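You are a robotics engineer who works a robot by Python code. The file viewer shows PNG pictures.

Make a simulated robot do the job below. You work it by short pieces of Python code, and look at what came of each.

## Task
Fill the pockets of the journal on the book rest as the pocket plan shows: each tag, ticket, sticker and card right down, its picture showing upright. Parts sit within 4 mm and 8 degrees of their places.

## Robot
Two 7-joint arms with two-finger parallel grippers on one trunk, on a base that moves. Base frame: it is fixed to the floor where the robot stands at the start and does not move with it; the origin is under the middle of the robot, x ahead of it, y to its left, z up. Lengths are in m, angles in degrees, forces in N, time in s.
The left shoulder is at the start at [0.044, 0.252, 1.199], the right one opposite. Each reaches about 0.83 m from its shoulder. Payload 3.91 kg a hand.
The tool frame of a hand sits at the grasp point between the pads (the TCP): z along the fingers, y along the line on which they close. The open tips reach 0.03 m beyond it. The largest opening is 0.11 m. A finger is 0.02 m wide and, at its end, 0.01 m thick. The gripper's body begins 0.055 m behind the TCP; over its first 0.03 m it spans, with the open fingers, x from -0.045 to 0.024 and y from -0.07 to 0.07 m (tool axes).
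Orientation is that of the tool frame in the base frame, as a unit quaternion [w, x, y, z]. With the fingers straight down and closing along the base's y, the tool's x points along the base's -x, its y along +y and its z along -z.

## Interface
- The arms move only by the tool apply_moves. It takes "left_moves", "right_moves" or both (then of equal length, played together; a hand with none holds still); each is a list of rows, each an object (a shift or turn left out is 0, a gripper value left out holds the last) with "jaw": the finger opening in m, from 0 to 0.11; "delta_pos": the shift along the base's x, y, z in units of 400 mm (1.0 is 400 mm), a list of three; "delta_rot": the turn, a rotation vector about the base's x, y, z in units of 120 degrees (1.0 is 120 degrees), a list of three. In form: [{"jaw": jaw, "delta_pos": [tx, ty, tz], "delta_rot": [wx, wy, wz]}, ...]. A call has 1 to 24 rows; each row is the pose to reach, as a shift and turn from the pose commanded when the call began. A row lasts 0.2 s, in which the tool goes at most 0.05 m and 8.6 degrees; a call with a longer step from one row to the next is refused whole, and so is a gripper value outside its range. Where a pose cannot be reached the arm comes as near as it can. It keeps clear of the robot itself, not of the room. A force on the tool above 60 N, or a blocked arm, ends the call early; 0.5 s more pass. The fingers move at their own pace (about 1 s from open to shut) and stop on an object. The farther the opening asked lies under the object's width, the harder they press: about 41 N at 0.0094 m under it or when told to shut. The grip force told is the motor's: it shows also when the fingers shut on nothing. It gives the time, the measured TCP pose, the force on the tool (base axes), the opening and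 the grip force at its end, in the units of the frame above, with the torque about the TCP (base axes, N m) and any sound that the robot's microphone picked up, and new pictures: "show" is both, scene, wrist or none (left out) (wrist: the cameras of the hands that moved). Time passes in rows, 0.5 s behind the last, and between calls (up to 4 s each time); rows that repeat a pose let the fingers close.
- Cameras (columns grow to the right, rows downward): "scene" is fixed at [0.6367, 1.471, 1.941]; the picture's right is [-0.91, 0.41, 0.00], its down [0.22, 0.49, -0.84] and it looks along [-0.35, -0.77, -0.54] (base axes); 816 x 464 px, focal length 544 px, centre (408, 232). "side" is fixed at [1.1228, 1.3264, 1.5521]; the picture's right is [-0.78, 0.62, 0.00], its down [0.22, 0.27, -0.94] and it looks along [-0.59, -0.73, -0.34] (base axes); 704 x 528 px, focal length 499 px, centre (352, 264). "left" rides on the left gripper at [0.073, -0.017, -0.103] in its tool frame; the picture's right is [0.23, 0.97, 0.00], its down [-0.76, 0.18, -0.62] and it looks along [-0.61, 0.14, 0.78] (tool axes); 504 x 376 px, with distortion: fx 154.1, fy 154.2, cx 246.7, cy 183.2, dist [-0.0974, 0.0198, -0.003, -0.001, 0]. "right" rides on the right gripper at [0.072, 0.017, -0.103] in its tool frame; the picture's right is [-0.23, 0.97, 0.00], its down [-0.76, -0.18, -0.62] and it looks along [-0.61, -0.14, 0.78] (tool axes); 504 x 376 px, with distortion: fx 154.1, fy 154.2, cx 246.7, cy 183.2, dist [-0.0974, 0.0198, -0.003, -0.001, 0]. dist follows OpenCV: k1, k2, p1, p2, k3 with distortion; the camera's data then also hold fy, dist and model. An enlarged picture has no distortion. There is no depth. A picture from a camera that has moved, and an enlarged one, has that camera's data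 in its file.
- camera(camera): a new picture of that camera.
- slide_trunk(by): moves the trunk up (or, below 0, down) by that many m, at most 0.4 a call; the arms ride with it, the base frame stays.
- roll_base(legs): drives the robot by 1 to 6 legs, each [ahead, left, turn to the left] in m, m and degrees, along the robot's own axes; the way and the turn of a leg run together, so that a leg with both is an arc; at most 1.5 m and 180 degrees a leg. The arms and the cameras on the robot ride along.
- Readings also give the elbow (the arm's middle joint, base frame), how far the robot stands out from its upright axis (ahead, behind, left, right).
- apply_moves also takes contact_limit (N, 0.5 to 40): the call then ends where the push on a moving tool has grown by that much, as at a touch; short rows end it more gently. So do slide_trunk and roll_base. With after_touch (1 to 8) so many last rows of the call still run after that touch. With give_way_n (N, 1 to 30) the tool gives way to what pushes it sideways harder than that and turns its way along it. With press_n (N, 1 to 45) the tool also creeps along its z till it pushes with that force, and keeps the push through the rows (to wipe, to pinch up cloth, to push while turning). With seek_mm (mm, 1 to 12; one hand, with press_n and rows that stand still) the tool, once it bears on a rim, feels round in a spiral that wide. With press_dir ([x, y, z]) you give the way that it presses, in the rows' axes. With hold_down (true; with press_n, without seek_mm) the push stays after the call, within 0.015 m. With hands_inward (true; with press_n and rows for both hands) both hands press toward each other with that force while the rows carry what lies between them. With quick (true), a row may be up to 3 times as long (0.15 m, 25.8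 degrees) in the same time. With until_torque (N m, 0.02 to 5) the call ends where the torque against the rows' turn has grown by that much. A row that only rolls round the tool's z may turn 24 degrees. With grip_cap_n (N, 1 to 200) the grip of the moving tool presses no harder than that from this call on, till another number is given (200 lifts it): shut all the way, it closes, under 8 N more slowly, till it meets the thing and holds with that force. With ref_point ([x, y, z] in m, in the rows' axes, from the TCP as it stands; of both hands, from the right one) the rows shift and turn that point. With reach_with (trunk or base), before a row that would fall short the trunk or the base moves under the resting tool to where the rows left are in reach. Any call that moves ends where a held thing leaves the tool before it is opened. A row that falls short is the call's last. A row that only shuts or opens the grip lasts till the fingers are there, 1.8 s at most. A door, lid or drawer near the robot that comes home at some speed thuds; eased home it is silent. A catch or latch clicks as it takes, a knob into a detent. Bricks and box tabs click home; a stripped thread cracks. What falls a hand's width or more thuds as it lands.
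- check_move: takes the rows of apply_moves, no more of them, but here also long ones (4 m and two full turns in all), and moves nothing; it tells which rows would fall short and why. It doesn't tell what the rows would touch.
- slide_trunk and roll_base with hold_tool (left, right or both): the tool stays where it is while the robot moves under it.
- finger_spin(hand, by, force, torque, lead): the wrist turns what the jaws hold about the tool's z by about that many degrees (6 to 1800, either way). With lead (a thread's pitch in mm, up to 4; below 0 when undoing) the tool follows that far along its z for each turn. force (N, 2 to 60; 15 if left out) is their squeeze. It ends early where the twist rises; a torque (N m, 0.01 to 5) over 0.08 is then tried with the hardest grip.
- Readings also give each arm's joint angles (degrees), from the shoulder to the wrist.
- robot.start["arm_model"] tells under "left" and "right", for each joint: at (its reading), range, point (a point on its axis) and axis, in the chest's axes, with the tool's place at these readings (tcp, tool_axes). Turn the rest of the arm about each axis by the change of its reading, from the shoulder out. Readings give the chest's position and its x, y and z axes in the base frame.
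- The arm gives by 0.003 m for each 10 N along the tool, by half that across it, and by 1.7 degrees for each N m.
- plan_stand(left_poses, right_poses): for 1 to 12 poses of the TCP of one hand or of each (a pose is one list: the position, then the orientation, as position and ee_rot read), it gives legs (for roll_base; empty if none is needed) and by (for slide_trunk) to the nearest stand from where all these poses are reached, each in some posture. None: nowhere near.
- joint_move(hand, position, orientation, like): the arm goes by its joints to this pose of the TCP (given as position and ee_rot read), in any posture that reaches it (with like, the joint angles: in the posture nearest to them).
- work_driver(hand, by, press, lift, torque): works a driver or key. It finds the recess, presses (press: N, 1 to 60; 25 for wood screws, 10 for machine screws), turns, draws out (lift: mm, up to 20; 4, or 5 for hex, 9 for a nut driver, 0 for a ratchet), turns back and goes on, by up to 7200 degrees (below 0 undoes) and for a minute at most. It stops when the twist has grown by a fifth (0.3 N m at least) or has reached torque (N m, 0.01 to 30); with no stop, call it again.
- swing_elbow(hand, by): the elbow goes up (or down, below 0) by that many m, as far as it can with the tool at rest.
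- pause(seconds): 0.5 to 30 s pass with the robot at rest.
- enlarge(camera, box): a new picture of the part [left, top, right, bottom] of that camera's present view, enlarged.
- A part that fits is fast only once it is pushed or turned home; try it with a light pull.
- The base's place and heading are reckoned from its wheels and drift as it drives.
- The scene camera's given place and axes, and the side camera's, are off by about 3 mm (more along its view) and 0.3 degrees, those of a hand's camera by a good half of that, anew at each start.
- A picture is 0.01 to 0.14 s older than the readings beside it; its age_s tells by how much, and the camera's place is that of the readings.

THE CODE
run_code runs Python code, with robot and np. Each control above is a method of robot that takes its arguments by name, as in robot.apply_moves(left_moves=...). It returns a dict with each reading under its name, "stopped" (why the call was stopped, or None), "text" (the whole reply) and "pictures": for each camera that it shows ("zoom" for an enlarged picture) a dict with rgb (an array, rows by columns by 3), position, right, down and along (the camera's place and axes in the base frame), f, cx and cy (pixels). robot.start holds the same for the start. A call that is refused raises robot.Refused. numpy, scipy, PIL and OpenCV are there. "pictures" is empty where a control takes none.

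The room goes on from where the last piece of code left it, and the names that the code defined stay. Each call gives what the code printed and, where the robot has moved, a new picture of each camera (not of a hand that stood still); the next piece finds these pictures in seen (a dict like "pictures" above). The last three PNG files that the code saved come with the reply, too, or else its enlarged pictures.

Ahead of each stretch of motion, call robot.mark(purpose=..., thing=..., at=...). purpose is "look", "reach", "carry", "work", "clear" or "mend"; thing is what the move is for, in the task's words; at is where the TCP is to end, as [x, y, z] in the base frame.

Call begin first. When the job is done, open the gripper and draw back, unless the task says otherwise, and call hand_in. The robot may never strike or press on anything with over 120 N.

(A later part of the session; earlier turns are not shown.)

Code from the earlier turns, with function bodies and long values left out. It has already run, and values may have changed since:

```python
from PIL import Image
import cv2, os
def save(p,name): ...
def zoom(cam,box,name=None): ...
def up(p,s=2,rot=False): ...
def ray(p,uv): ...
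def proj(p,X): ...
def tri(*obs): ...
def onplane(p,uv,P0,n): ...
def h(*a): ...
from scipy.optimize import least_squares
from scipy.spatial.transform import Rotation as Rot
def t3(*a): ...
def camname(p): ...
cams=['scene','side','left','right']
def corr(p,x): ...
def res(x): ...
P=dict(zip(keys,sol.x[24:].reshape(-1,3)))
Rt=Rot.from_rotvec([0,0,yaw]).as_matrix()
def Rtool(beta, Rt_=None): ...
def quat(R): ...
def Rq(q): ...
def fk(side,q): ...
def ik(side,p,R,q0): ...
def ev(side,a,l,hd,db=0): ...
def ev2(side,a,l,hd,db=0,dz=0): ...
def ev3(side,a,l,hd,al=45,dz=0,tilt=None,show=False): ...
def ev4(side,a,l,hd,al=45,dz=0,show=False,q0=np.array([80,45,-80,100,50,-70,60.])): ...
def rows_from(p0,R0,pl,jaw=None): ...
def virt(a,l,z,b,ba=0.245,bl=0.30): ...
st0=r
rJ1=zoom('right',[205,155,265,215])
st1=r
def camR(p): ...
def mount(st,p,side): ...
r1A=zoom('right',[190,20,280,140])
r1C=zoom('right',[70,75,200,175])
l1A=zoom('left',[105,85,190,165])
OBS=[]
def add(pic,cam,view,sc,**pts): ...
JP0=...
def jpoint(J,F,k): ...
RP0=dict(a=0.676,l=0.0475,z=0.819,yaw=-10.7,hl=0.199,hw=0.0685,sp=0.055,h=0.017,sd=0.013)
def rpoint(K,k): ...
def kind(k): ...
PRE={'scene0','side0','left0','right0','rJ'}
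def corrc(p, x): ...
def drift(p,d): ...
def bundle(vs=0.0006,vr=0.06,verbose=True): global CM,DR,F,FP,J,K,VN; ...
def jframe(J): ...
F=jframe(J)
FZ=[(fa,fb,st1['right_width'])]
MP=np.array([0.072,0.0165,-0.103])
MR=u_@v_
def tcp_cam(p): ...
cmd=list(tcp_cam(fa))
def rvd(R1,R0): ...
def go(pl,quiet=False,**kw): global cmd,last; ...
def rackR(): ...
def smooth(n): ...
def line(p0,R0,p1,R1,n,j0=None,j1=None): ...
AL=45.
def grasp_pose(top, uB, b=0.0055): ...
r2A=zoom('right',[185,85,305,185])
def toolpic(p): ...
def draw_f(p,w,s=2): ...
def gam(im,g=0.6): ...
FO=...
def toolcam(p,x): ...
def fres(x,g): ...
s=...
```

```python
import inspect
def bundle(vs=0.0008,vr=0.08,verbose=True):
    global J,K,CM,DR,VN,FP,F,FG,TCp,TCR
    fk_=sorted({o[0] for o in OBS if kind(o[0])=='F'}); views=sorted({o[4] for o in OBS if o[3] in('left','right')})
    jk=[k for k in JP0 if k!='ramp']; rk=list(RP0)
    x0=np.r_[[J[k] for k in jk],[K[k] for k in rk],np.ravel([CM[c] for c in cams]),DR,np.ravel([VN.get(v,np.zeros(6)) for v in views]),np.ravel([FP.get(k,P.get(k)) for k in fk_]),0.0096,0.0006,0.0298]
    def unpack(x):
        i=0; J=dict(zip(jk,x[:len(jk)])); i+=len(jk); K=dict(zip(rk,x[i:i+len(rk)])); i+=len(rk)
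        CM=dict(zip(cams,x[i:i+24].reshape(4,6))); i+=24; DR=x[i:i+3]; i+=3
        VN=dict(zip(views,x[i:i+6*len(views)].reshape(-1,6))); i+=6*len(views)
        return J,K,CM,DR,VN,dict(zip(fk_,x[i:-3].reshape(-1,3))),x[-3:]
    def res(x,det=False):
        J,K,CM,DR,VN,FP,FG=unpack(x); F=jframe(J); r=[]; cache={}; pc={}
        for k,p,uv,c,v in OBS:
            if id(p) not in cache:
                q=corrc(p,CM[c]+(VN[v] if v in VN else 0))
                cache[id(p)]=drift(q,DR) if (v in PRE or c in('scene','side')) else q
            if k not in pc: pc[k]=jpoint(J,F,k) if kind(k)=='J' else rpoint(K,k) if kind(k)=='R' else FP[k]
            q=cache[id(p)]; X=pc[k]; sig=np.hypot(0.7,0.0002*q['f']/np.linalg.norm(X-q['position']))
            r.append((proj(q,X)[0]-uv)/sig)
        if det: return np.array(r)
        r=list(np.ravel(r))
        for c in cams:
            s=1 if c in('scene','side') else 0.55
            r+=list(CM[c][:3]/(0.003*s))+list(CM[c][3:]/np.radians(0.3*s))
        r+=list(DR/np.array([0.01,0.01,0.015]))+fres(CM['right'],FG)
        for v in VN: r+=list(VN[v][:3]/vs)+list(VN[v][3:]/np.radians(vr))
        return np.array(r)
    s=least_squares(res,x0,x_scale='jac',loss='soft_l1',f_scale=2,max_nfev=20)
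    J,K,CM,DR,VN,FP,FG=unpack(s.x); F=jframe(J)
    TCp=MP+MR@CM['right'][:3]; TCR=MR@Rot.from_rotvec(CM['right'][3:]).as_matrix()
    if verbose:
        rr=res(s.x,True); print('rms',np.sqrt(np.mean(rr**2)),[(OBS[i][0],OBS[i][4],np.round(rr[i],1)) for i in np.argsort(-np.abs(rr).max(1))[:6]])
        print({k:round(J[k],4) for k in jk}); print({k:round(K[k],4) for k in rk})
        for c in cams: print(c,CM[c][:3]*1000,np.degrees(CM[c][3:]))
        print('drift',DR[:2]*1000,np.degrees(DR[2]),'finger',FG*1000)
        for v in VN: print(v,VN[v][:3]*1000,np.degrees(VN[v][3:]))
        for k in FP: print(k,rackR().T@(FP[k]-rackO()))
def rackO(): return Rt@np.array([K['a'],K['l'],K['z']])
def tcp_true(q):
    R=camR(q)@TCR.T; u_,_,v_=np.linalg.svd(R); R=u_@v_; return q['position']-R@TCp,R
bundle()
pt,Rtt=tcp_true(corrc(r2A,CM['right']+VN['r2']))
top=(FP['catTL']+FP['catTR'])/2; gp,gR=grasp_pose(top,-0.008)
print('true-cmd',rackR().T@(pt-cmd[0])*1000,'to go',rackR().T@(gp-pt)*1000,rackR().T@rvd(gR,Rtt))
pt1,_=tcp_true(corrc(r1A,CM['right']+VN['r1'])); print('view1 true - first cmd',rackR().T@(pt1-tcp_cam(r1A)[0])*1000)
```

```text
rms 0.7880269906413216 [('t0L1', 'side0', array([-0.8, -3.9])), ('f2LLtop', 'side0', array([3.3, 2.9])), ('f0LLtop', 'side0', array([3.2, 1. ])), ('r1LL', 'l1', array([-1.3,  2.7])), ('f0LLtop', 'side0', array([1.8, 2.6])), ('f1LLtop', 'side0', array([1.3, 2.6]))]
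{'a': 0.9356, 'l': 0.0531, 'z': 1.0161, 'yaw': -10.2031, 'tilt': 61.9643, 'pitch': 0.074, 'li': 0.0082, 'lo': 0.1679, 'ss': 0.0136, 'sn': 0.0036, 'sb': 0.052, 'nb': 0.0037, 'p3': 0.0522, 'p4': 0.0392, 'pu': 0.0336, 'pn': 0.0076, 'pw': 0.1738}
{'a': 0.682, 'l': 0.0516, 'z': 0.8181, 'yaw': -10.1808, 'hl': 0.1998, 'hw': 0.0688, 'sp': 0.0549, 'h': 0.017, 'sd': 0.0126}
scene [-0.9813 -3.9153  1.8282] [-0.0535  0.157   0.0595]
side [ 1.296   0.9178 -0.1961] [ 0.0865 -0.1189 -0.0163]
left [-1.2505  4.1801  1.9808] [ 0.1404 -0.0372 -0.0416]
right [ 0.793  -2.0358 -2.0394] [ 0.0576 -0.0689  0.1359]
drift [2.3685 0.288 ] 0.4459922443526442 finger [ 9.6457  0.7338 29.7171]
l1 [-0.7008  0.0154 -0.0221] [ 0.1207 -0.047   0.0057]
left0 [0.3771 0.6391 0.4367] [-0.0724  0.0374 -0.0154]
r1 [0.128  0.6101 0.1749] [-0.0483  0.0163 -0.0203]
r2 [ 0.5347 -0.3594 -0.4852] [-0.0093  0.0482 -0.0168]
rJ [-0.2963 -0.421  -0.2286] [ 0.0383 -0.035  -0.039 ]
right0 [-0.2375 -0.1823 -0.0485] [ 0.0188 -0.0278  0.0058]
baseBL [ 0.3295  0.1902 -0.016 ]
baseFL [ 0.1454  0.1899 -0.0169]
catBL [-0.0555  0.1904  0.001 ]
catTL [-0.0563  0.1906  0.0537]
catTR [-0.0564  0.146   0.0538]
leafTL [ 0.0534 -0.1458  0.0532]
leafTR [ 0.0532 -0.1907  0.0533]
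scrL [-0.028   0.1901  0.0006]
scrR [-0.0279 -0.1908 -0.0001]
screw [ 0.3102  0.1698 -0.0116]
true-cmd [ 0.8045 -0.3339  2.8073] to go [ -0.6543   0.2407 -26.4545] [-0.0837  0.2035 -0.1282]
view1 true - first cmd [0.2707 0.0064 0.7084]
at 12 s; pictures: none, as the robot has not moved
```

```python
from scipy.ndimage import map_coordinates, gaussian_filter1d
KINDS={'tag':dict(w=0.0445,ch=0.009,uB=-0.0148),'card':dict(w=0.0445,ch=0.001,uB=-0.008),'ticket':dict(w=0.032,ch=0.003,uB=-0.009),'sticker':dict(w=0.032,ch=0.005,uB=-0.0105)}
HC=0.066; TH=0.0012
RACK=[['cat',None,'fish','boat','flower','house','butterfly'],['umbrella','mushroom','sun','heart','mountain','apple','cup'],['moon','tree','key','bird','balloon','star','leaf']]
PLAN={'L':[['heart','key','tree'],['cup','fish','balloon','umbrella'],['bird','house','leaf']],'R':[['boat','sun','butterfly'],['moon','mushroom','star','apple'],['mountain','flower','cat']]}
PK={n:(s,i,j) for s in PLAN for i,row in enumerate(PLAN[s]) for j,n in enumerate(row)}
RS={n:(i,j) for i,row in enumerate(RACK) for j,n in enumerate(row) if n}
def kindof(n):
    s,i,j=PK[n]; return 'tag' if i==0 else 'card' if i==2 else 'ticket' if s=='L' else 'sticker'
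def rack_top(n):
    i,j=RS[n]; return rackO()+rackR()@np.array([(i-1)*K['sp']-0.001,(3-j)*0.0561,0.0536])
# part frame: origin middle of top edge on the front face; x away (behind the face), y left, z up
def samp(im,uv):
    return np.stack([map_coordinates(im[:,:,c],[uv[...,1]-0.5,uv[...,0]-0.5],order=1,mode='nearest') for c in range(3)],-1)
def inside(im,uv,m=4): return (uv[...,0]>m)&(uv[...,0]<im.shape[1]-m)&(uv[...,1]>m)&(uv[...,1]<im.shape[0]-m)
def part_edges(kd,u0,u1,top=True,bottom=False,w=None):
    w=w or KINDS[kd]['w']; ch=KINDS[kd]['ch']; pts=[];nr=[]
    for sg in(1,-1):
        for u in np.arange(max(u0,ch+0.002),u1,0.0015): pts.append([0,sg*w/2,-u]);nr.append([0,sg,0])
    if top:
        for y in np.linspace(-w/2+ch+0.002,w/2-ch-0.002,16): pts.append([0,y,0]);nr.append([0,0,1])
    if bottom:
        for y in np.linspace(-w/2+0.003,w/2-0.003,16): pts.append([0,y,-HC]);nr.append([0,0,-1])
    return np.array(pts,float),np.array(nr,float)
def part_colour(q,O,R,kd):
    w=KINDS[kd]['w']; im=q['rgb'].astype(float)
    g=np.array([[0,y,-u] for u in np.arange(0.010,0.036,0.001) for y in np.linspace(-w/2+0.002,w/2-0.002,25)])
    return np.median(samp(im,proj(q,O+g@R.T)),0)
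def find_part_edges(q,X,N,col,T):
    im=q['rgb'].astype(float); uv=proj(q,X); n=proj(q,X+N*0.001)-uv; sc=np.linalg.norm(n,axis=1); 
    out=[]
    for i in range(len(X)):
        if not inside(im,uv[i],8): out.append(None); continue
        d=n[i]/sc[i]; tg=np.array([-d[1],d[0]]); L=T*sc[i]+6; t=np.arange(-L,L,0.25)
        c=samp(im,uv[i]+t[:,None,None]*d+np.array([-2,-1,0,1,2])[None,:,None]*tg).mean(1)
        k=np.clip((c@col)/(col@col),0.85,1.15); D=np.minimum(np.linalg.norm(c-k[:,None]*col,axis=1),60)
        cs=np.r_[0,np.cumsum(D)]; idx=np.arange(22,len(t)-16)
        S=(cs[idx+14]-cs[idx+4])/10-2*(cs[idx-6]-cs[idx-22])/16
        j=idx[np.argmax(S)]
        if S.max()<8: out.append(None); continue
        G=np.linalg.norm(gaussian_filter1d(c,2.5,axis=0,order=1),axis=1); a=max(j-8,1); G_=G[a:j+7]
        pk=[m for m in range(1,len(G_)-1) if G_[m]>=G_[m-1] and G_[m]>=G_[m+1] and G_[m]>0.5*G_.max()]
        m=a+(pk[0] if pk else int(np.argmax(G_)))
        out.append((uv[i]+t[m]*d,d))
    return out
def fit_part(q,O,R,kd,pts,nr,sig,T=(3,1.2,0.8),freew=False,piv=0.0):
    # sig: prior sigmas (3 shifts in m, 3 turns in deg) in the part's axes
    x=np.zeros(7); sig=np.r_[sig[:3],np.radians(sig[3:]),0.01 if freew else 1e-5]; c=np.array([0,0,-piv])
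    def pose(x): 
        Rn=R@Rot.from_rotvec(x[3:6]).as_matrix(); return O+R@(x[:3]+c)-Rn@c,Rn
    def P3(x):
        o,r=pose(x); return o+(pts*np.array([1,1+x[6]*10,1]))@r.T
    for t in T:
        o,r=pose(x); col=part_colour(q,o,r,kd); E=find_part_edges(q,P3(x),nr@r.T,col,t)
        ok=np.array([e is not None for e in E]); U=np.array([e[0] for e in E if e]); Dn=np.array([e[1] for e in E if e])
        f=lambda x:np.r_[((proj(q,P3(x)[ok])-U)*Dn).sum(1)/0.6,x/sig]
        s=least_squares(f,x,x_scale=sig,loss='soft_l1' if t>2 else 'cauchy',f_scale=1.5); x=s.x
    e=s.fun[:-7]*0.6; o,r=pose(x)
    return dict(O=o,R=r,x=x,U=U,e=e,n=int((abs(e)<1).sum()),N=len(pts),med=float(np.median(abs(e))),w=KINDS[kd]['w']*(1+x[6]*10),kd=kd)
def outline(kd):
    w=KINDS[kd]['w']/2;c=KINDS[kd]['ch']; return np.array([[0,w-c,0],[0,w,-c],[0,w,-HC],[0,-w,-HC],[0,-w,-c],[0,-w+c,0]])
def overlay(q,fits=(),pts=(),s=2):
    im=np.ascontiguousarray(gam(up(q,s),0.75))
    for f in fits:
        for u,e in zip(f['U'],f['e']): cv2.circle(im,tuple(int(v) for v in u*s),2,(0,255,0) if abs(e)<1 else (255,0,0),-1)
        if 'kd' in f:
            for u in proj(q,f['O']+outline(f['kd'])@f['R'].T): cv2.drawMarker(im,tuple(int(v) for v in u*s),(255,255,0),cv2.MARKER_CROSS,9,1)
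    for X in pts: cv2.drawMarker(im,tuple(int(v) for v in proj(q,X)[0]*s),(0,255,255),cv2.MARKER_CROSS,11,1)
    return im
def rz(box): return corrc(zoom('right',box),CM['right'])
q=rz([195,85,295,175]); print(q['position']-corrc(r2A,CM['right'])['position'],q['f'])
f=fit_part(q,rack_top('cat'),rackR(),'card',*part_edges('card',0,0.05),sig=[0.001,0.003,0.001,0.3,1.5,0.5],freew=True)
print(f['x'][:3]*1000,np.degrees(f['x'][3:6]),f['w'],f['n'],f['N'],f['med'])
Image.fromarray(overlay(q,[f])).save('a.png')
q1=corrc(r1A,CM['right']+VN['r1']); q2=corrc(r1C,CM['right']+VN['r1']); fs=[]
for qq,ns in((q1,['cat','umbrella','mushroom','sun']),(q2,['fish','boat','flower','heart','mountain','apple','cup'])):
    fs=[]
    for n in ns:
        f=fit_part(qq,rack_top(n),rackR(),kindof(n),*part_edges(kindof(n),0,0.05 if RS[n][0]==0 else 0.03),sig=[0.0003,0.003,0.0003,0.3,1.5,0.5],freew=True); fs.append(f)
        print(n,np.round(f['x'][:3]*1000,1),np.round(np.degrees(f['x'][3:6]),1),round(f['w']*1000,2),f['n'],f['N'],round(f['med'],2))
Image.fromarray(overlay(q2,fs)).save('b.png')
```

```text
[0. 0. 0.] 615.3
[-0.0003 -0.9233  0.1797] [ 0.1473 -0.7242 -0.0447] 0.044945932373004135 80 80 0.022451249050036627
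cat [-0.2 -0.1 -0.4] [ 0.  -0.7 -0.2] 44.88 80 80 0.04
umbrella [0.  0.1 2.6] [-0.1 -0.1 -0.1] 31.76 48 50 0.04
mushroom [0.1 0.5 2.3] [-0.   0.6 -0.2] 31.56 41 48 0.22
sun [-0.1 -0.4 -0.7] [ 0.3 -1.4 -0.1] 45.4 40 42 0.25
fish [0.1 1.8 1.5] [-0.1  1.1 -0.1] 31.88 71 78 0.04
boat [-0.2 -0.8 -0.9] [ 0.  -1.3 -0.2] 45.62 63 70 0.15
flower [-0.2 -0.9 -1.1] [ 0.  -1.1 -0.3] 46.53 73 80 0.07
heart [-0.2 -0.5 -0.6] [ 0.1 -1.3 -0.1] 45.63 40 42 0.06
mountain [-0.2 -0.9 -0.7] [-0.  -1.6  0.1] 46.12 50 52 0.19
apple [0.2 2.7 0.8] [-0.1  0.9  0.1] 33.01 48 48 0.11
cup [0.2 3.1 0.9] [ 0.   1.2 -0.1] 33.02 33 50 0.11
at 12 s; pictures: a.png, b.png
```

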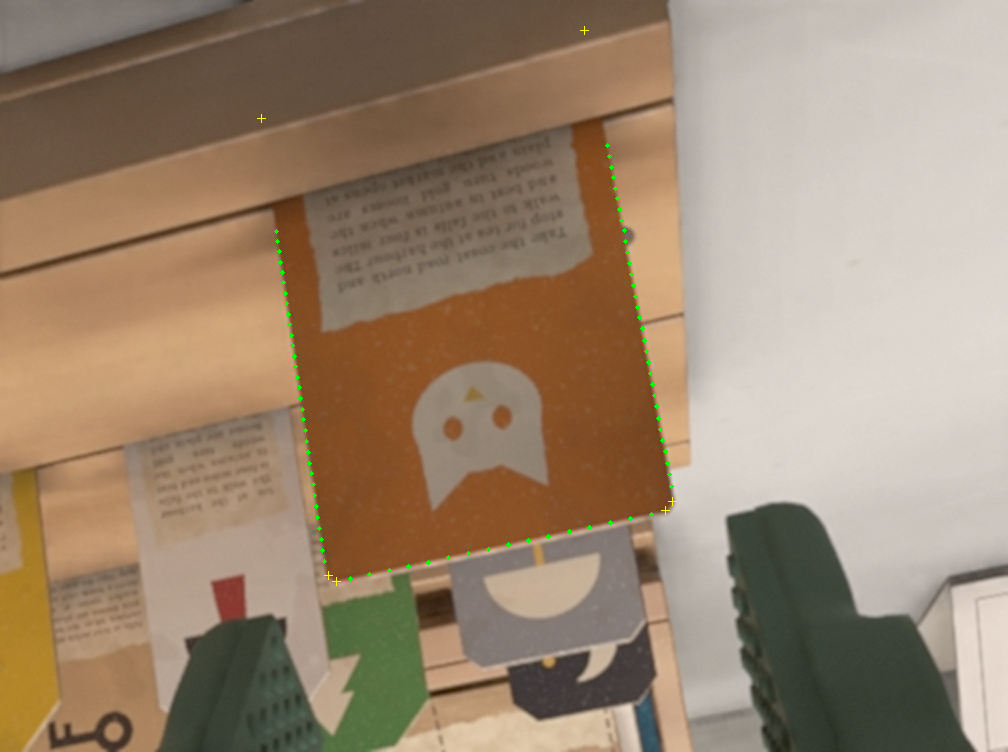

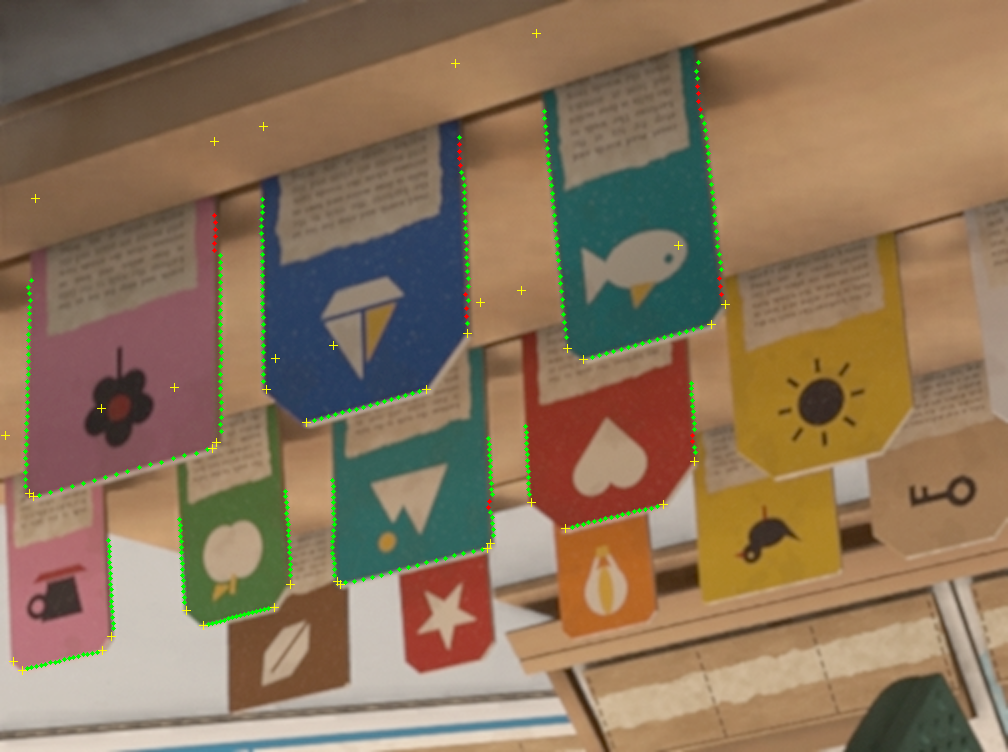

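```python
KINDS['tag']['w']=KINDS['card']['w']=0.045
def grasp_from(f,b=0.0055,dl=0.0):
    Rk=rackR(); R=Rtool(AL,Rk); uB=KINDS[f['kd']]['uB']
    B=f['O']+f['R']@np.array([TH/2,dl,uB])+b*Rk[:,0]
    return B+FG[0]*R[:,0]-FG[2]*R[:,2],R
def tocmd(p,R,pt,Rtt):
    # the command that brings the true hand (now at pt,Rtt) to p,R
    return cmd[0]+(p-pt),R@Rtt.T@cmd[1]
f=fit_part(q,rack_top('cat'),rackR(),'card',*part_edges('card',0,0.05),sig=[0.002,0.003,0.002,0.3,1.5,0.5])
print(f['x'][:3]*1000,np.degrees(f['x'][3:6]),f['med'])
pt,Rtt=tcp_true(q); gp,gR=grasp_from(f); print('to go',rackR().T@(gp-pt)*1000,rackR().T@rvd(gR,Rtt))
cp_,cR_=tocmd(gp,gR,pt,Rtt)
robot.mark(purpose='reach',thing='cat card',at=[float(v) for v in gp])
r=go(line(cmd[0],cmd[1],cp_,cR_,5)+[(cp_,cR_,0.040)],contact_limit=5)
q=rz([195,105,295,195]); pt,Rtt=tcp_true(q)
f2=fit_part(q,f['O'],f['R'],'card',*part_edges('card',0.028,0.05),sig=[0.002,0.003,0.002,0.3,1.5,0.5])
print(f2['x'][:3]*1000,np.degrees(f2['x'][3:6]),f2['med'],f2['n'],f2['N'])
g2,gR2=grasp_from(f2); print('left to go',rackR().T@(g2-pt)*1000,'card in tool',Rtt.T@(f2['O']-pt)*1000)
Image.fromarray(overlay(q,[f2])).save('a.png')
zoom('side',[185,295,255,365],'b.png');
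```

```text
[ 0.1449 -0.9404  0.1345] [ 0.1395 -0.7834 -0.0456] 0.017571829341177715
to go [  0.6949   0.0643 -26.5846] [-0.097   0.1881 -0.0804]
t 14.6 cam-cmd [-0.6 -0.9  1.1] [-0.03 -0.1   0.07] read-cmd [1.1 0.1 0.3] F [-0.2  0.3  0.9] w 0.0438 g 18.0 []
[-0.1383 -0.0816 -0.1182] [ 0.1091  0.1233 -0.1147] 0.033559530179819455 46 46
left to go [ 1.6535 -0.2385  1.7316] card in tool [-13.3427  -0.2736  19.6112]
at 15 s; pictures: scene, right, side, a.png, b.png
```

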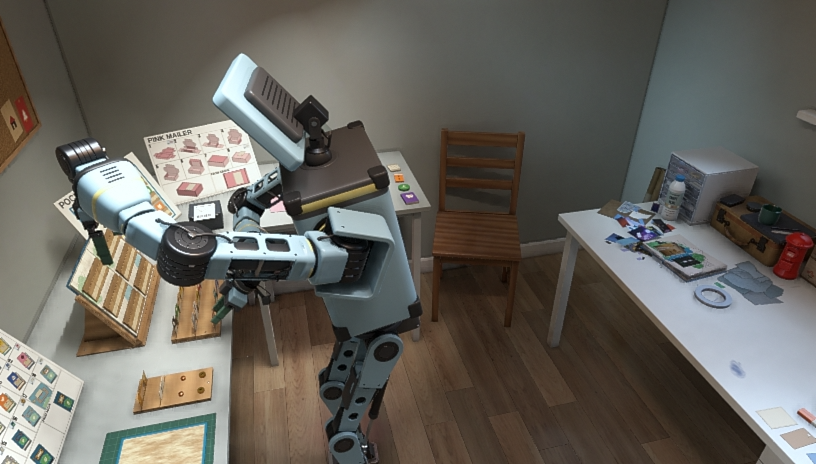

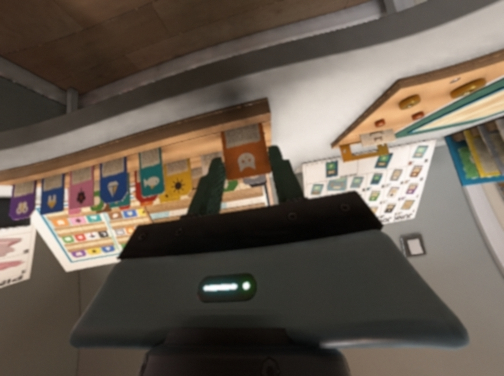

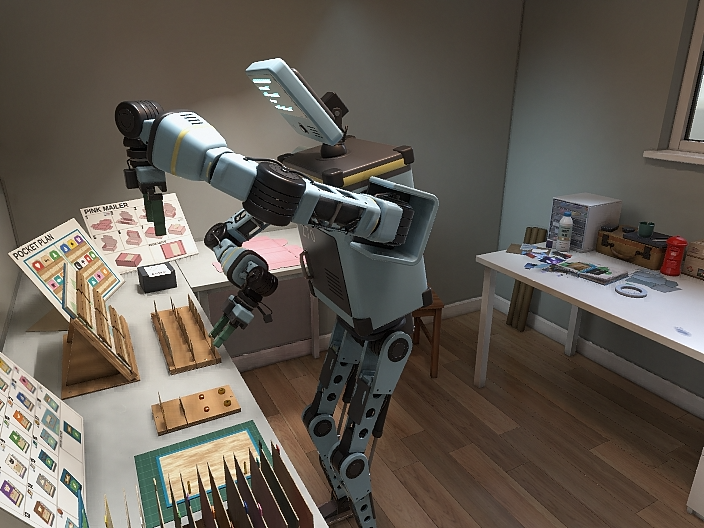

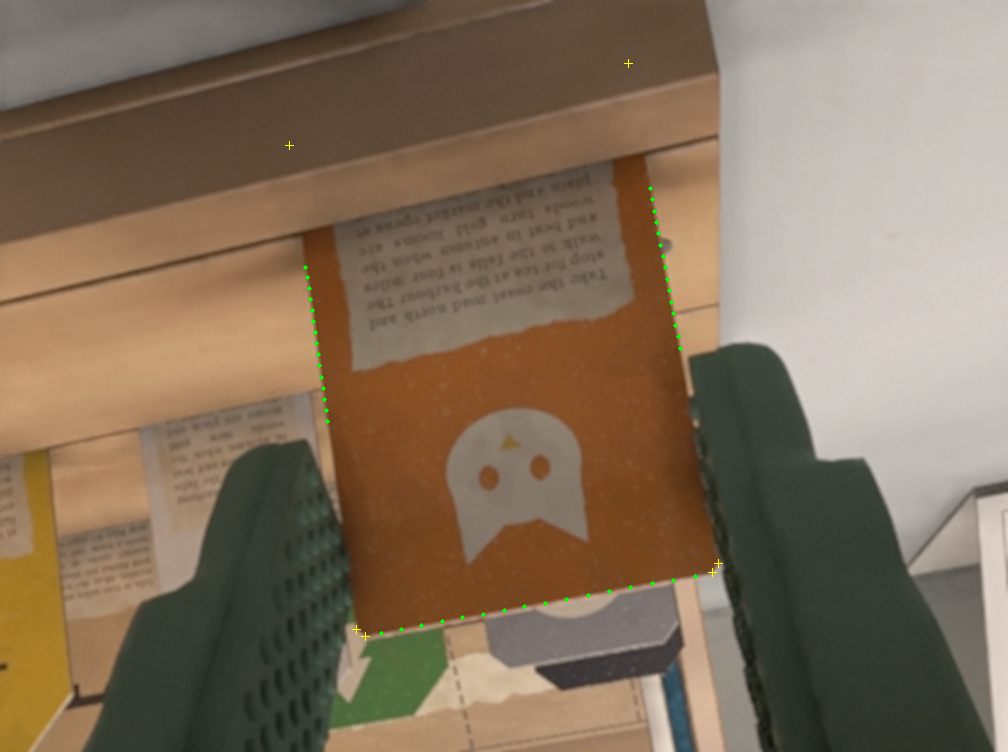

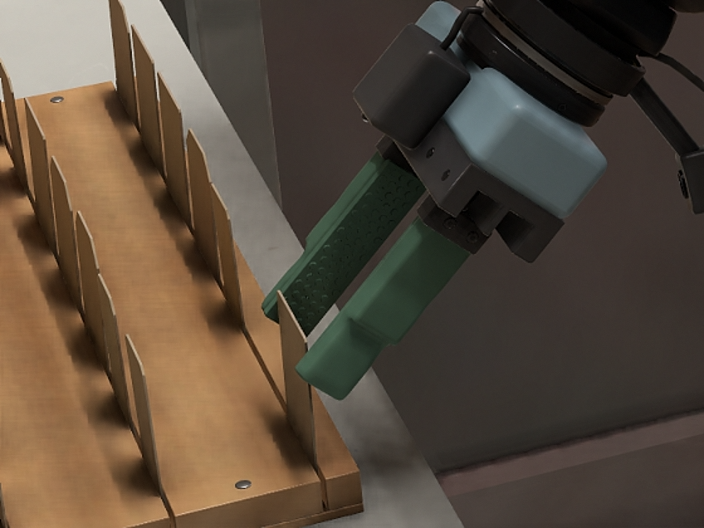

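```python
from scipy.interpolate import BSpline
def pocket_O(n,Fj=None):
    Fj=Fj or F; s,i,j=PK[n]; c=(J['li']+J['lo'])/2*(1 if s=='L' else -1); m=4 if i==1 else 3; pp=J['p4'] if i==1 else J['p3']
    return Fj['O']+i*J['pitch']*Fj['pd']+Fj['L']*(c+((m-1)/2-j)*pp)
BOT=np.array([TH,0,-HC])
def part_at(n,s,nn,tilt,dl=0,Fj=None):
    Fj=Fj or F; R=np.stack([-Fj['rn'],Fj['L'],-Fj['rd']],1)@Rot.from_rotvec([0,-np.radians(tilt),0]).as_matrix()
    return pocket_O(n,Fj)+s*Fj['rd']+nn*Fj['rn']+dl*Fj['L']-R@BOT,R
def tcp_for(O,R,hold): Rt_=R@hold[1].T; return O-Rt_@hold[0],Rt_
def ease(n,a=0.25,b=0.4):
    t=np.linspace(0,1,2001); v=np.where(t<a,0.5-0.5*np.cos(np.pi*t/a),1.0)*np.where(t>1-b,(0.5-0.5*np.cos(np.pi*(1-t)/b)),1.0); v=v+1e-4
    c=np.cumsum(v); c=(c-c[0])/(c[-1]-c[0]); return np.interp(np.arange(1,n+1)/n,t,c)
def spline(ctrl,m=400):
    ctrl=np.array(ctrl); k=min(3,len(ctrl)-1); kn=np.r_[np.zeros(k),np.linspace(0,1,len(ctrl)-k+1),np.ones(k)]
    X=BSpline(kn,ctrl,k)(np.linspace(0,1,m)); s=np.r_[0,np.cumsum(np.linalg.norm(np.diff(X,axis=0),axis=1))]; return X,s
def path(ctrl,R0,R1,ref,vmax=0.040,r0=0.0,r1=0.0,jaw=None,nmin=4,a=0.25,b=0.4):
    # ctrl: control points of a point that rides with the tool at ref (tool axes)
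    X,s=spline(ctrl); L=s[-1]; rv=Rot.from_matrix(R1@R0.T).as_rotvec()
    for n in range(nmin,25):
        out=[]
        for e in ease(n,a,b):
            d=e*L; x=np.array([np.interp(d,s,X[:,i]) for i in range(3)]); u=np.clip((d-r0)/max(L-r0-r1,1e-6),0,1); u=u*u*(3-2*u)
            R=Rot.from_rotvec(u*rv).as_matrix()@R0; out.append((x-R@ref,R,jaw(e) if callable(jaw) else jaw))
        ps=np.array([X[0]-R0@ref]+[o[0] for o in out]); Rs=[R0]+[o[1] for o in out]
        if np.linalg.norm(np.diff(ps,axis=0),axis=1).max()<vmax and max(np.linalg.norm(rvd(x,y)) for x,y in zip(Rs[1:],Rs))<7: break
    return out
inrack=set(RS); placed=set()
def obstacles(skip):
    pts=[]
    for n in inrack-{skip}:
        w=KINDS[kindof(n)]['w']; pts+=[rack_top(n)+rackR()@np.array([0.001,y,-u]) for y in np.linspace(-w/2,w/2,16) for u in np.arange(0,0.054,0.003)]
    for n in placed-{skip}:
        w=KINDS[kindof(n)]['w']; O,R=part_at(n,0.0505,0,0); pts+=[O+R@np.array([0,y,-u]) for y in np.linspace(-w/2,w/2,16) for u in np.arange(0,0.03,0.003)]
    ls=np.arange(-0.168,0.169,0.003)
    for i in range(3):
        O=F['O']+i*J['pitch']*F['pd']
        for s_,n_ in[(x,0) for x in np.arange(0,0.013,0.003)]+[(x,0.004) for x in np.arange(0.0125,0.053,0.003)]: pts+=list(O+s_*F['rd']+n_*F['rn']+ls[:,None]*F['L'])
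    for u in np.arange(-0.034,0.2,0.004): pts+=list(F['O']+u*F['pd']-J['pn']*F['pn']+ls[:,None]*F['L'])
    return np.array(pts)
def boxd(P_,c,R,hs): return np.linalg.norm(np.maximum(np.abs((P_-c)@R)-hs,0),axis=1).min()
def clearance(pl,n,hold=None,w=None,off=np.zeros(3),start=None):
    Ob=obstacles(n); res=[]; prev=start or cmd
    for it in pl:
        ww=it[2] if w is None else w; m=[9,9]
        for t in(0.25,0.5,0.75,1):
            p=prev[0]+t*(it[0]-prev[0])+off; R=Rot.from_rotvec(t*Rot.from_matrix(it[1]@prev[1].T).as_rotvec()).as_matrix()@prev[1]
            Pn=Ob[np.linalg.norm(Ob-p,axis=1)<0.13]
            if len(Pn)==0: continue
            m[0]=min(m[0],min(min(boxd(Pn,p+R@np.array([0,sg*(ww/2+0.005),0]),R,np.array([0.01,0.005,0.03])),boxd(Pn,p+R@np.array([0,sg*(ww/2+0.008),-0.025]),R,np.array([0.011,0.008,0.03]))) for sg in(1,-1)))
            if hold: Rc=R@hold[1]; m[1]=min(m[1],boxd(Pn,p+R@hold[0]+Rc@np.array([TH/2,0,-HC/2]),Rc,np.array([TH/2,KINDS[kindof(n)]['w']/2,HC/2])))
        res.append(m); prev=it
    return np.round(np.minimum(np.array(res),0.099)*1000).astype(int).T
def carry_plan(n,hold,pt,Rtt):
    O,R=part_at(n,0.001,0.006,2.5); p1,R1=tcp_for(O,R,hold); c1,cR1=tocmd(p1,R1,pt,Rtt)
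    ref=hold[0]+hold[1]@BOT; A=cmd[0]+cmd[1]@ref; B=c1+cR1@ref; Z=np.array([0,0,1.]); a_=rackR()[:,0]
    zc=0.897-A[2]; d=B-A; dh=d-d[2]*Z
    ctrl=[A,A+0.025*Z,A+0.055*Z,A+(zc+0.008)*Z+0.06*dh,A+max(zc+0.01,0.6*d[2]+0.04)*Z+0.45*dh,B+0.045*F['rn']+0.006*Z,B+0.015*F['rn']+0.002*Z,B]
    return path(ctrl,cmd[1],cR1,ref,r0=0.03,r1=0.02),p1
hold=(Rtt.T@(f2['O']-pt),Rtt.T@f2['R'])
pl,p1=carry_plan('cat',hold,pt,Rtt); print(len(pl)); print(clearance(pl,'cat',hold,0.044,off=pt-cmd[0]))
print(np.round([rackR().T@(p+R@(hold[0]+hold[1]@BOT)-rackO())*1000 for p,R,_ in pl]).T)
print(robot.check_move(right_moves=rows_from(cmd[0],cmd[1],pl))['text'])
```

```text
19
[[51 51 51 57 70 75 77 78 80 79 80 85 76 57 39 24 15 12 11]
 [54 54 54 51 43 35 33 36 37 36 38 47 60 50 33 19 10  7  6]]
[[ -53.  -53.  -53.  -50.  -37.  -16.    5.   26.   46.   64.   82.  100.  118.  136.  153.  167.  175.  178.  179.]
 [ 168.  168.  168.  164.  147.  119.   89.   59.   29.   -3.  -35.  -66.  -96. -120. -135. -139. -140. -140. -140.]
 [ -12.   -4.   16.   46.   73.   83.   87.   88.   88.   89.   89.   88.   87.   84.   79.   73.   69.   68.   67.]]
every row is in reach
at 15 s; pictures: scene, side
```

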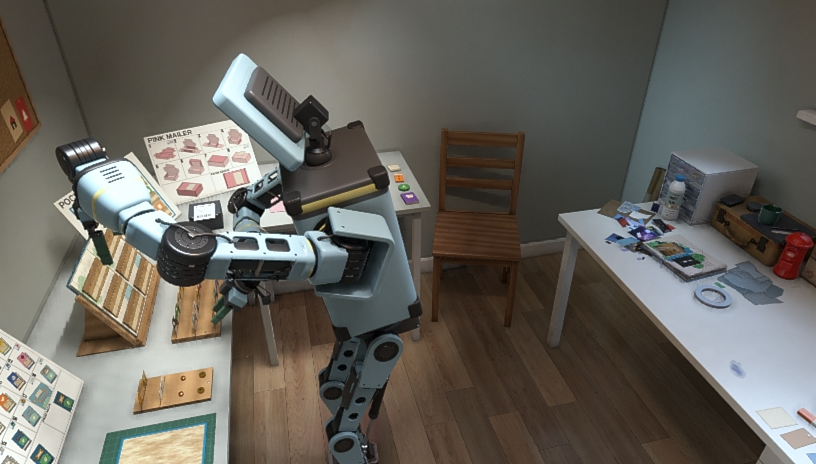

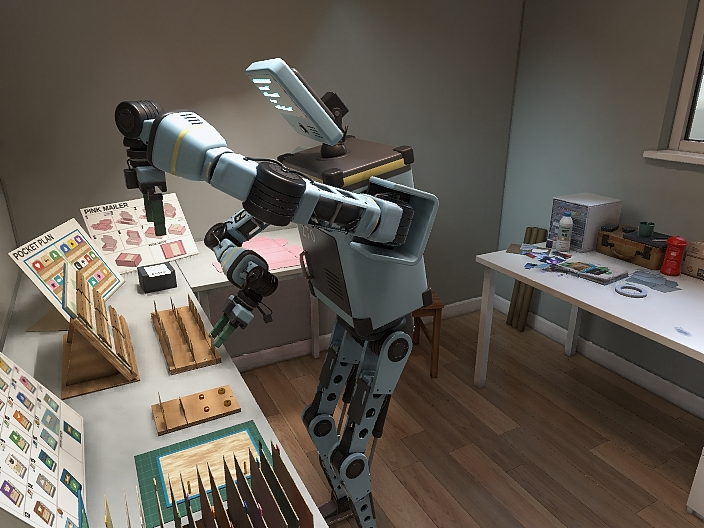

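```python
robot.mark(purpose='carry',thing='cat card',at=[float(v) for v in p1])
r=go(pl); inrack.discard('cat'); print(r['right_joint angles'],r['chest position'])
q=rz([185,65,305,185]); pt,Rtt=tcp_true(q)
fh=fit_part(q,pt+Rtt@hold[0],Rtt@hold[1],'card',*part_edges('card',0.028,0.064,bottom=True),sig=[0.002,0.001,0.002,0.3,2,1])
print(fh['x'][:3]*1000,np.degrees(fh['x'][3:6]),fh['med'],fh['n'],fh['N'])
pts=[jpoint(J,F,k) for k in('t2R2','t2R1','r2RR','t2R3','f2RRbot','t1R3')]
Image.fromarray(overlay(q,[fh],pts,3)).save('a.png')
zoom('side',[85,280,165,350],'b.png');
```

```text
t 18.7 cam-cmd [ 0.  -0.7  1.5] [ 0.24 -0.08 -0.02] read-cmd [-0.6  1.2  0.7] F [ 0.9 -0.3 -0.5] w 0.0438 g 18.6 []
[83.1, 51.5, -79.7, 75.7, 67.6, -58.9, 28.0] [0.2906, 0.2535, 1.2466]
[-8.1096 -0.0793  1.4695] [-0.1351 -2.4637  0.1094] 0.183756996417662 38 82
at 19 s; pictures: scene, right, side, a.png, b.png
```

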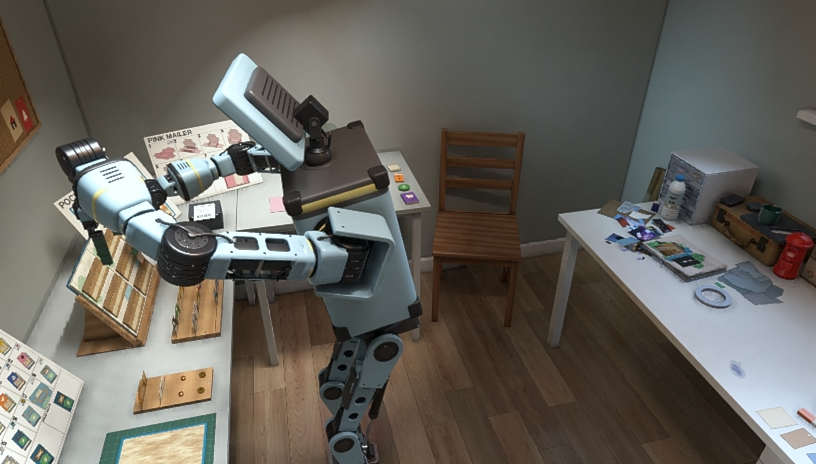

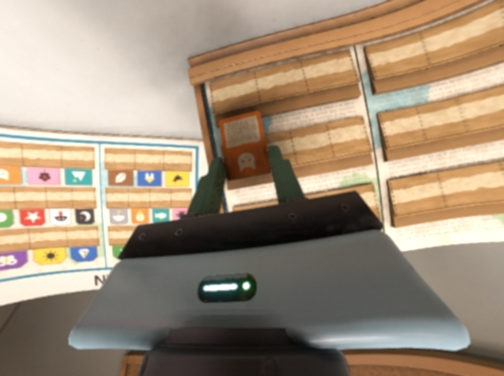

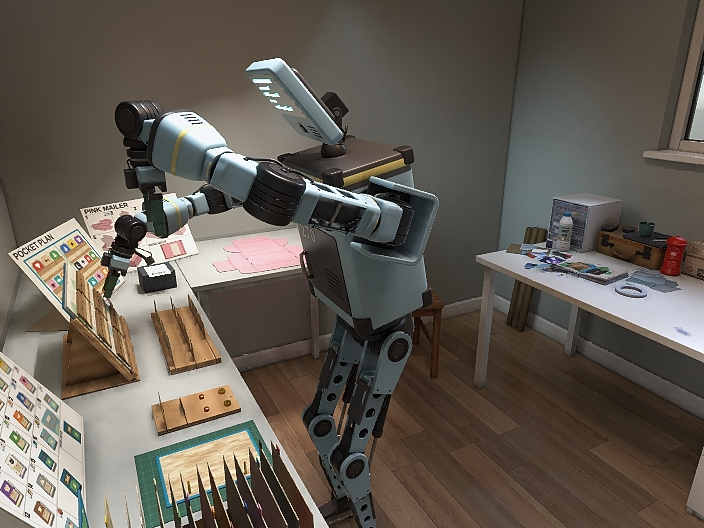

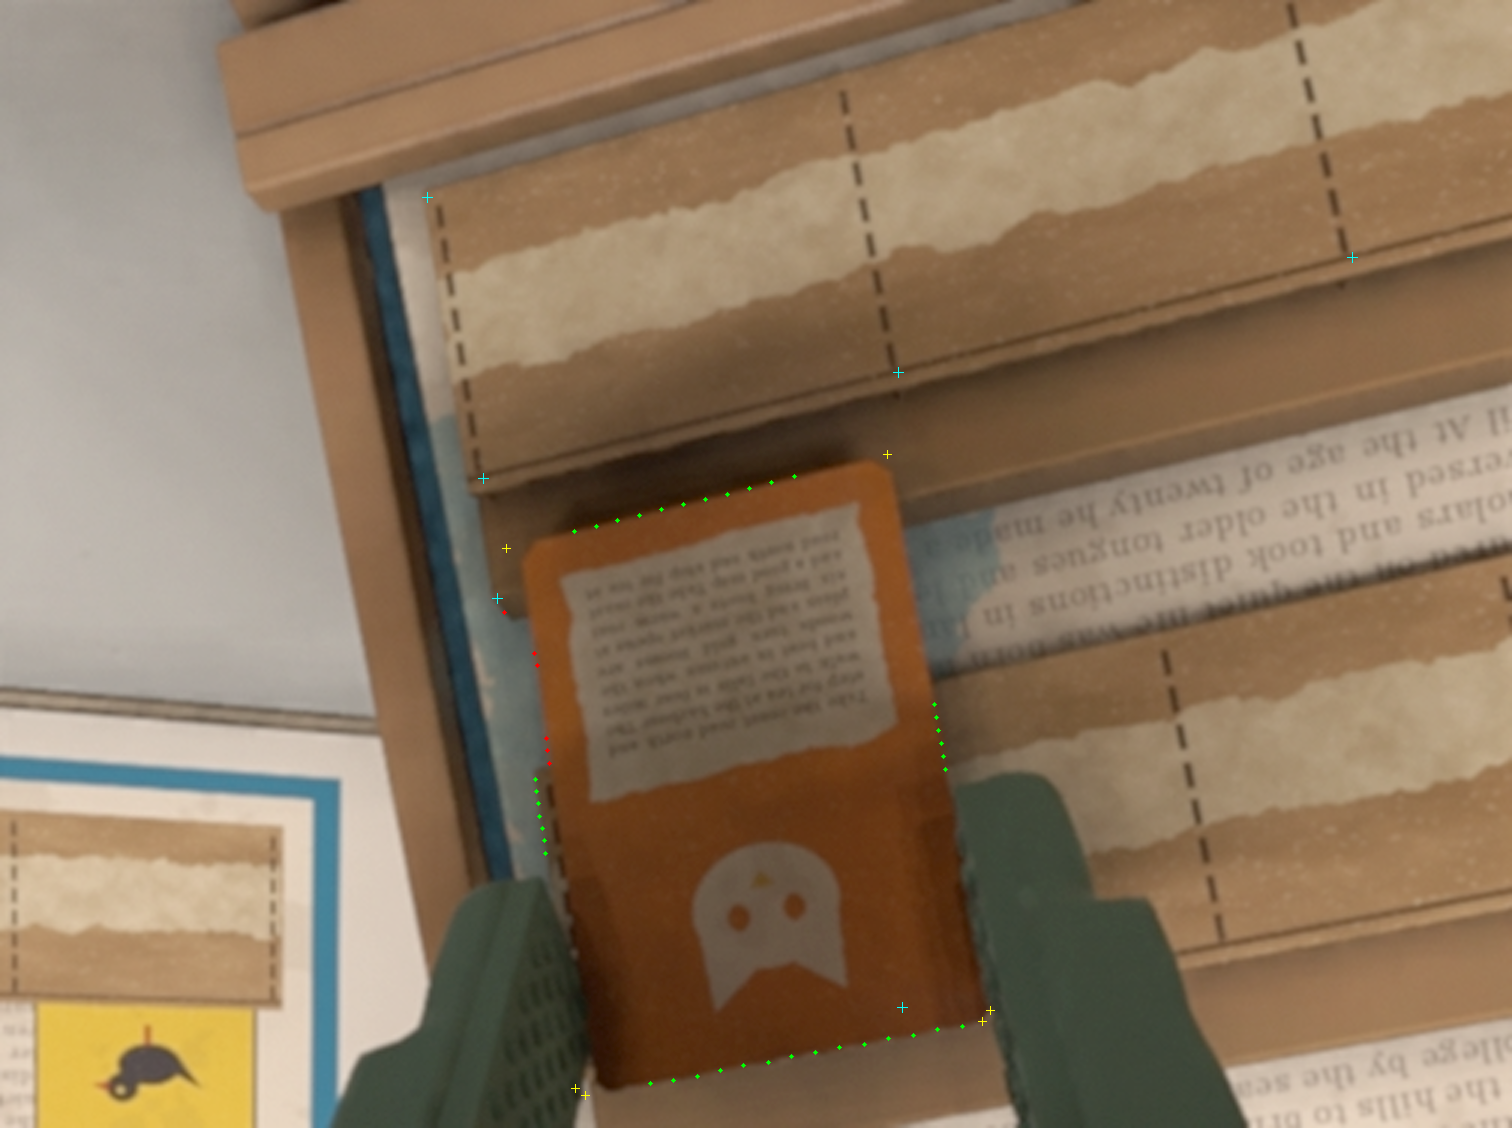

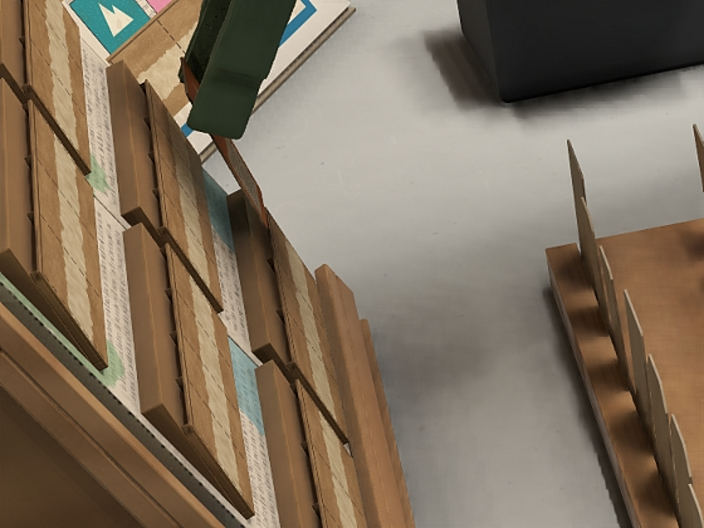

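```python
def profiles(q,X,N,T,tw=(-2,-1,0,1,2),pad=6):
    im=q['rgb'].astype(float); uv=proj(q,X); n=proj(q,X+N*0.001)-uv; sc=np.linalg.norm(n,axis=1)
    for i in range(len(X)):
        if not inside(im,uv[i],8): yield None; continue
        d=n[i]/sc[i]; tg=np.array([-d[1],d[0]]); L=T*sc[i]+pad; t=np.arange(-L,L,0.25)
        yield uv[i],d,sc[i],t,samp(im,uv[i]+t[:,None,None]*d+np.array(tw,float)[None,:,None]*tg).mean(1)
def find_grad(q,X,N,col,T):
    out=[]
    for pr in profiles(q,X,N,T):
        if pr is None: out.append(None); continue
        uv,d,sc,t,c=pr; G=np.linalg.norm(gaussian_filter1d(np.sqrt(c+5),2.5,axis=0,order=1),axis=1)*4
        pk=[m for m in range(1,len(t)-1) if G[m]>=G[m-1] and G[m]>=G[m+1] and abs(t[m])<T*sc and G[m]>0.12]
        if not pk: out.append(None); continue
        m=max(pk,key=lambda m:min(G[m],1.0)*np.exp(-0.5*(t[m]/(0.7*T*sc))**2)); out.append((uv+t[m]*d,d))
    return out
_fpe=find_part_edges
def fit_hand(q,hold,kd):
    global find_part_edges
    pt,Rtt=tcp_true(q); find_part_edges=find_grad
    try: f=fit_part(q,pt+Rtt@hold[0],Rtt@hold[1],kd,*part_edges(kd,-KINDS[kd]['uB']+0.02,HC-0.004,bottom=True),sig=[0.001,0.0006,0.001,0.3,1.5,0.7],T=(1.5,0.9,0.6),piv=-KINDS[kd]['uB'])
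    finally: find_part_edges=_fpe
    return f
def jfeatures(n):
    s,i0,j=PK[n]; c0=(pocket_O(n)-F['O'])@F['L']; X=[];N=[];ty=[]
    for i in range(3):
        O=F['O']+i*J['pitch']*F['pd']; m=4 if i==1 else 3; pp=J['p4'] if i==1 else J['p3']
        if abs(i-i0)>1: continue
        for sg in(1,-1):
            c=sg*(J['li']+J['lo'])/2
            for k in range(1,m):
                l=c+(m/2-k)*pp
                if abs(l-c0)<0.1:
                    for s_ in np.arange(0.017,0.048,0.002): X.append(O+l*F['L']+s_*F['rd']+J['sn']*F['rn']);N.append(F['L']);ty.append(0)
            for l in c+np.arange(-0.075,0.076,0.004):
                if abs(l-c0)<0.08 and min(abs(l-(c+(m/2-k)*pp)) for k in range(m+1))>0.002: X.append(O+l*F['L']+J['ss']*F['rd']+J['sn']*F['rn']);N.append(F['rd']);ty.append(1)
            for k in(0,m):
                l=c+(m/2-k)*pp+(-1 if k==0 else 1)*EDGE
                if abs(l-c0)<0.1:
                    for s_ in np.arange(0.017,0.048,0.002): X.append(O+l*F['L']+s_*F['rd']+J['sn']*F['rn']);N.append(F['L']);ty.append(0)
    return np.array(X),np.array(N),np.array(ty)
EDGE=0.0
def handmask(q,w,held=None):
    pt,Rtt=tcp_true(q); m=np.zeros(q['rgb'].shape[:2],np.uint8)
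    def fill(P3): cv2.fillConvexPoly(m,cv2.convexHull(proj(q,P3).astype(np.float32)).astype(np.int32),1)
    for sg in(1,-1): fill(pt+np.array([[x,sg*(w/2+y),z] for x in(-0.012,0.012) for y in(-0.001,0.018) for z in(0.032,-0.05)])@Rtt.T)
    fill(pt+np.array([[x,y,z] for x in(-0.03,0.026) for y in(-0.07,0.07) for z in(-0.05,-0.06)])@Rtt.T)
    if held: fill(held['O']+outline(held['kd'])@held['R'].T)
    return cv2.dilate(m,np.ones((9,9),np.uint8))
def fit_journal(q,n,w,held=None,x0=None):
    X,N,ty=jfeatures(n); m=handmask(q,w,held); uv=proj(q,X); ok=inside(q['rgb'],uv,8); X,N,ty,uv=X[ok],N[ok],ty[ok],uv[ok]
    ok=m[uv[:,1].astype(int),uv[:,0].astype(int)]==0; X,N,ty=X[ok],N[ok],ty[ok]
    c=pocket_O(n); sig=np.r_[[0.0015]*3,np.radians([0.12]*3)]; x=np.zeros(6) if x0 is None else x0
    P3=lambda x:c+x[:3]+(X-c)@Rot.from_rotvec(x[3:]).as_matrix().T
    for T in(2.0,0.9,0.6):
        E=[]
        for pr,t_ in zip(profiles(q,P3(x),N,T,tw=(-3,-2,-1,0,1,2,3)),ty):
            if pr is None: E.append(None); continue
            uv,d,sc,t,cc=pr; g=gaussian_filter1d(np.log(cc.mean(1)+5),3,order=2)*16; g[np.abs(t)>T*sc]=0; k=int(np.argmax(g))
            E.append((uv+t[k]*d,d) if g[k]>(0.06 if t_==0 else 0.025) and 0<k<len(t)-1 and g[k-1]>0 and g[k+1]>0 else None)
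        ok=np.array([e is not None for e in E]); U=np.array([e[0] for e in E if e]); Dn=np.array([e[1] for e in E if e])
        s=least_squares(lambda x:np.r_[((proj(q,P3(x)[ok])-U)*Dn).sum(1)/0.8,x/sig],x,x_scale=sig,loss='cauchy',f_scale=1.2); x=s.x
    e=s.fun[:-6]*0.8; Rx=Rot.from_rotvec(x[3:]).as_matrix(); Fj={k:Rx@F[k] for k in('L','pd','pn','rd','rn','R')}; Fj['O']=c+x[:3]+Rx@(F['O']-c)
    return dict(F=Fj,x=x,U=U,e=e,n=[int(((abs(e)<1)&(ty[ok]==k)).sum()) for k in(0,1)],N=len(X),med=float(np.median(abs(e))))
def rel(f,n,Fj):
    B=f['O']+f['R']@BOT-pocket_O(n,Fj); R0=np.stack([-Fj['rn'],Fj['L'],-Fj['rd']],1); rv=np.degrees(Rot.from_matrix(R0.T@f['R']).as_rotvec())
    return dict(s=round(B@Fj['rd']*1000,2),n=round(B@Fj['rn']*1000,2),l=round(B@Fj['L']*1000,2),tilt=round(-rv[1],2),roll=round(rv[0],2),yaw=round(rv[2],2))
fh=fit_hand(q,hold,'card'); print(fh['x'][:3]*1000,np.degrees(fh['x'][3:6]),fh['med'],fh['n'],fh['N'],np.round(fh['e'],1))
fj=fit_journal(q,'cat',0.044,fh); print(np.array([F['rd'],F['L'],F['rn']])@fj['x'][:3]*1000,np.degrees(fj['x'][3:]),fj['n'],fj['N'],fj['med'])
print(rel(fh,'cat',fj['F']))
Image.fromarray(overlay(q,[fh,fj],[],3)).save('a.png')
```

```text
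[-0.1482  0.0569 -0.0245] [-0.0428 -0.2122  0.0948] 0.20635382377910128 62 78 [ 0.3  0.3  0.1 -0.2 -0.2 -0.2 -0.2 -0.2 -0.5 -0.2  0.3  0.3  0.  -0.   0.2  0.2  0.2 -0.   0.2 -0.  -0.1 -0.3 -0.1 -0.  -0.  -0.1 -0.1 -0.1 -0.4
 -0.4 -0.1  0.1  0.1  0.1  0.1  0.3  0.3  0.3  0.3 -0.   0.2  0.2  0.2 -0.3 -0.6 -0.3 -0.  -0.  -0.  -0.5 -0.   0.2 -0.   0.2  0.2 -0.5  0.2 -0.
  0.2 -0.3  0.5 -0. ]
[ 0.3645 -0.5331 -0.1338] [ 0.0233 -0.0318 -0.1281] [59, 30] 89 0.10267670094078658
{'s': 0.11, 'n': 5.64, 'l': 1.01, 'tilt': 2.67, 'roll': 0.14, 'yaw': 0.19}
at 19 s; pictures: a.png
```

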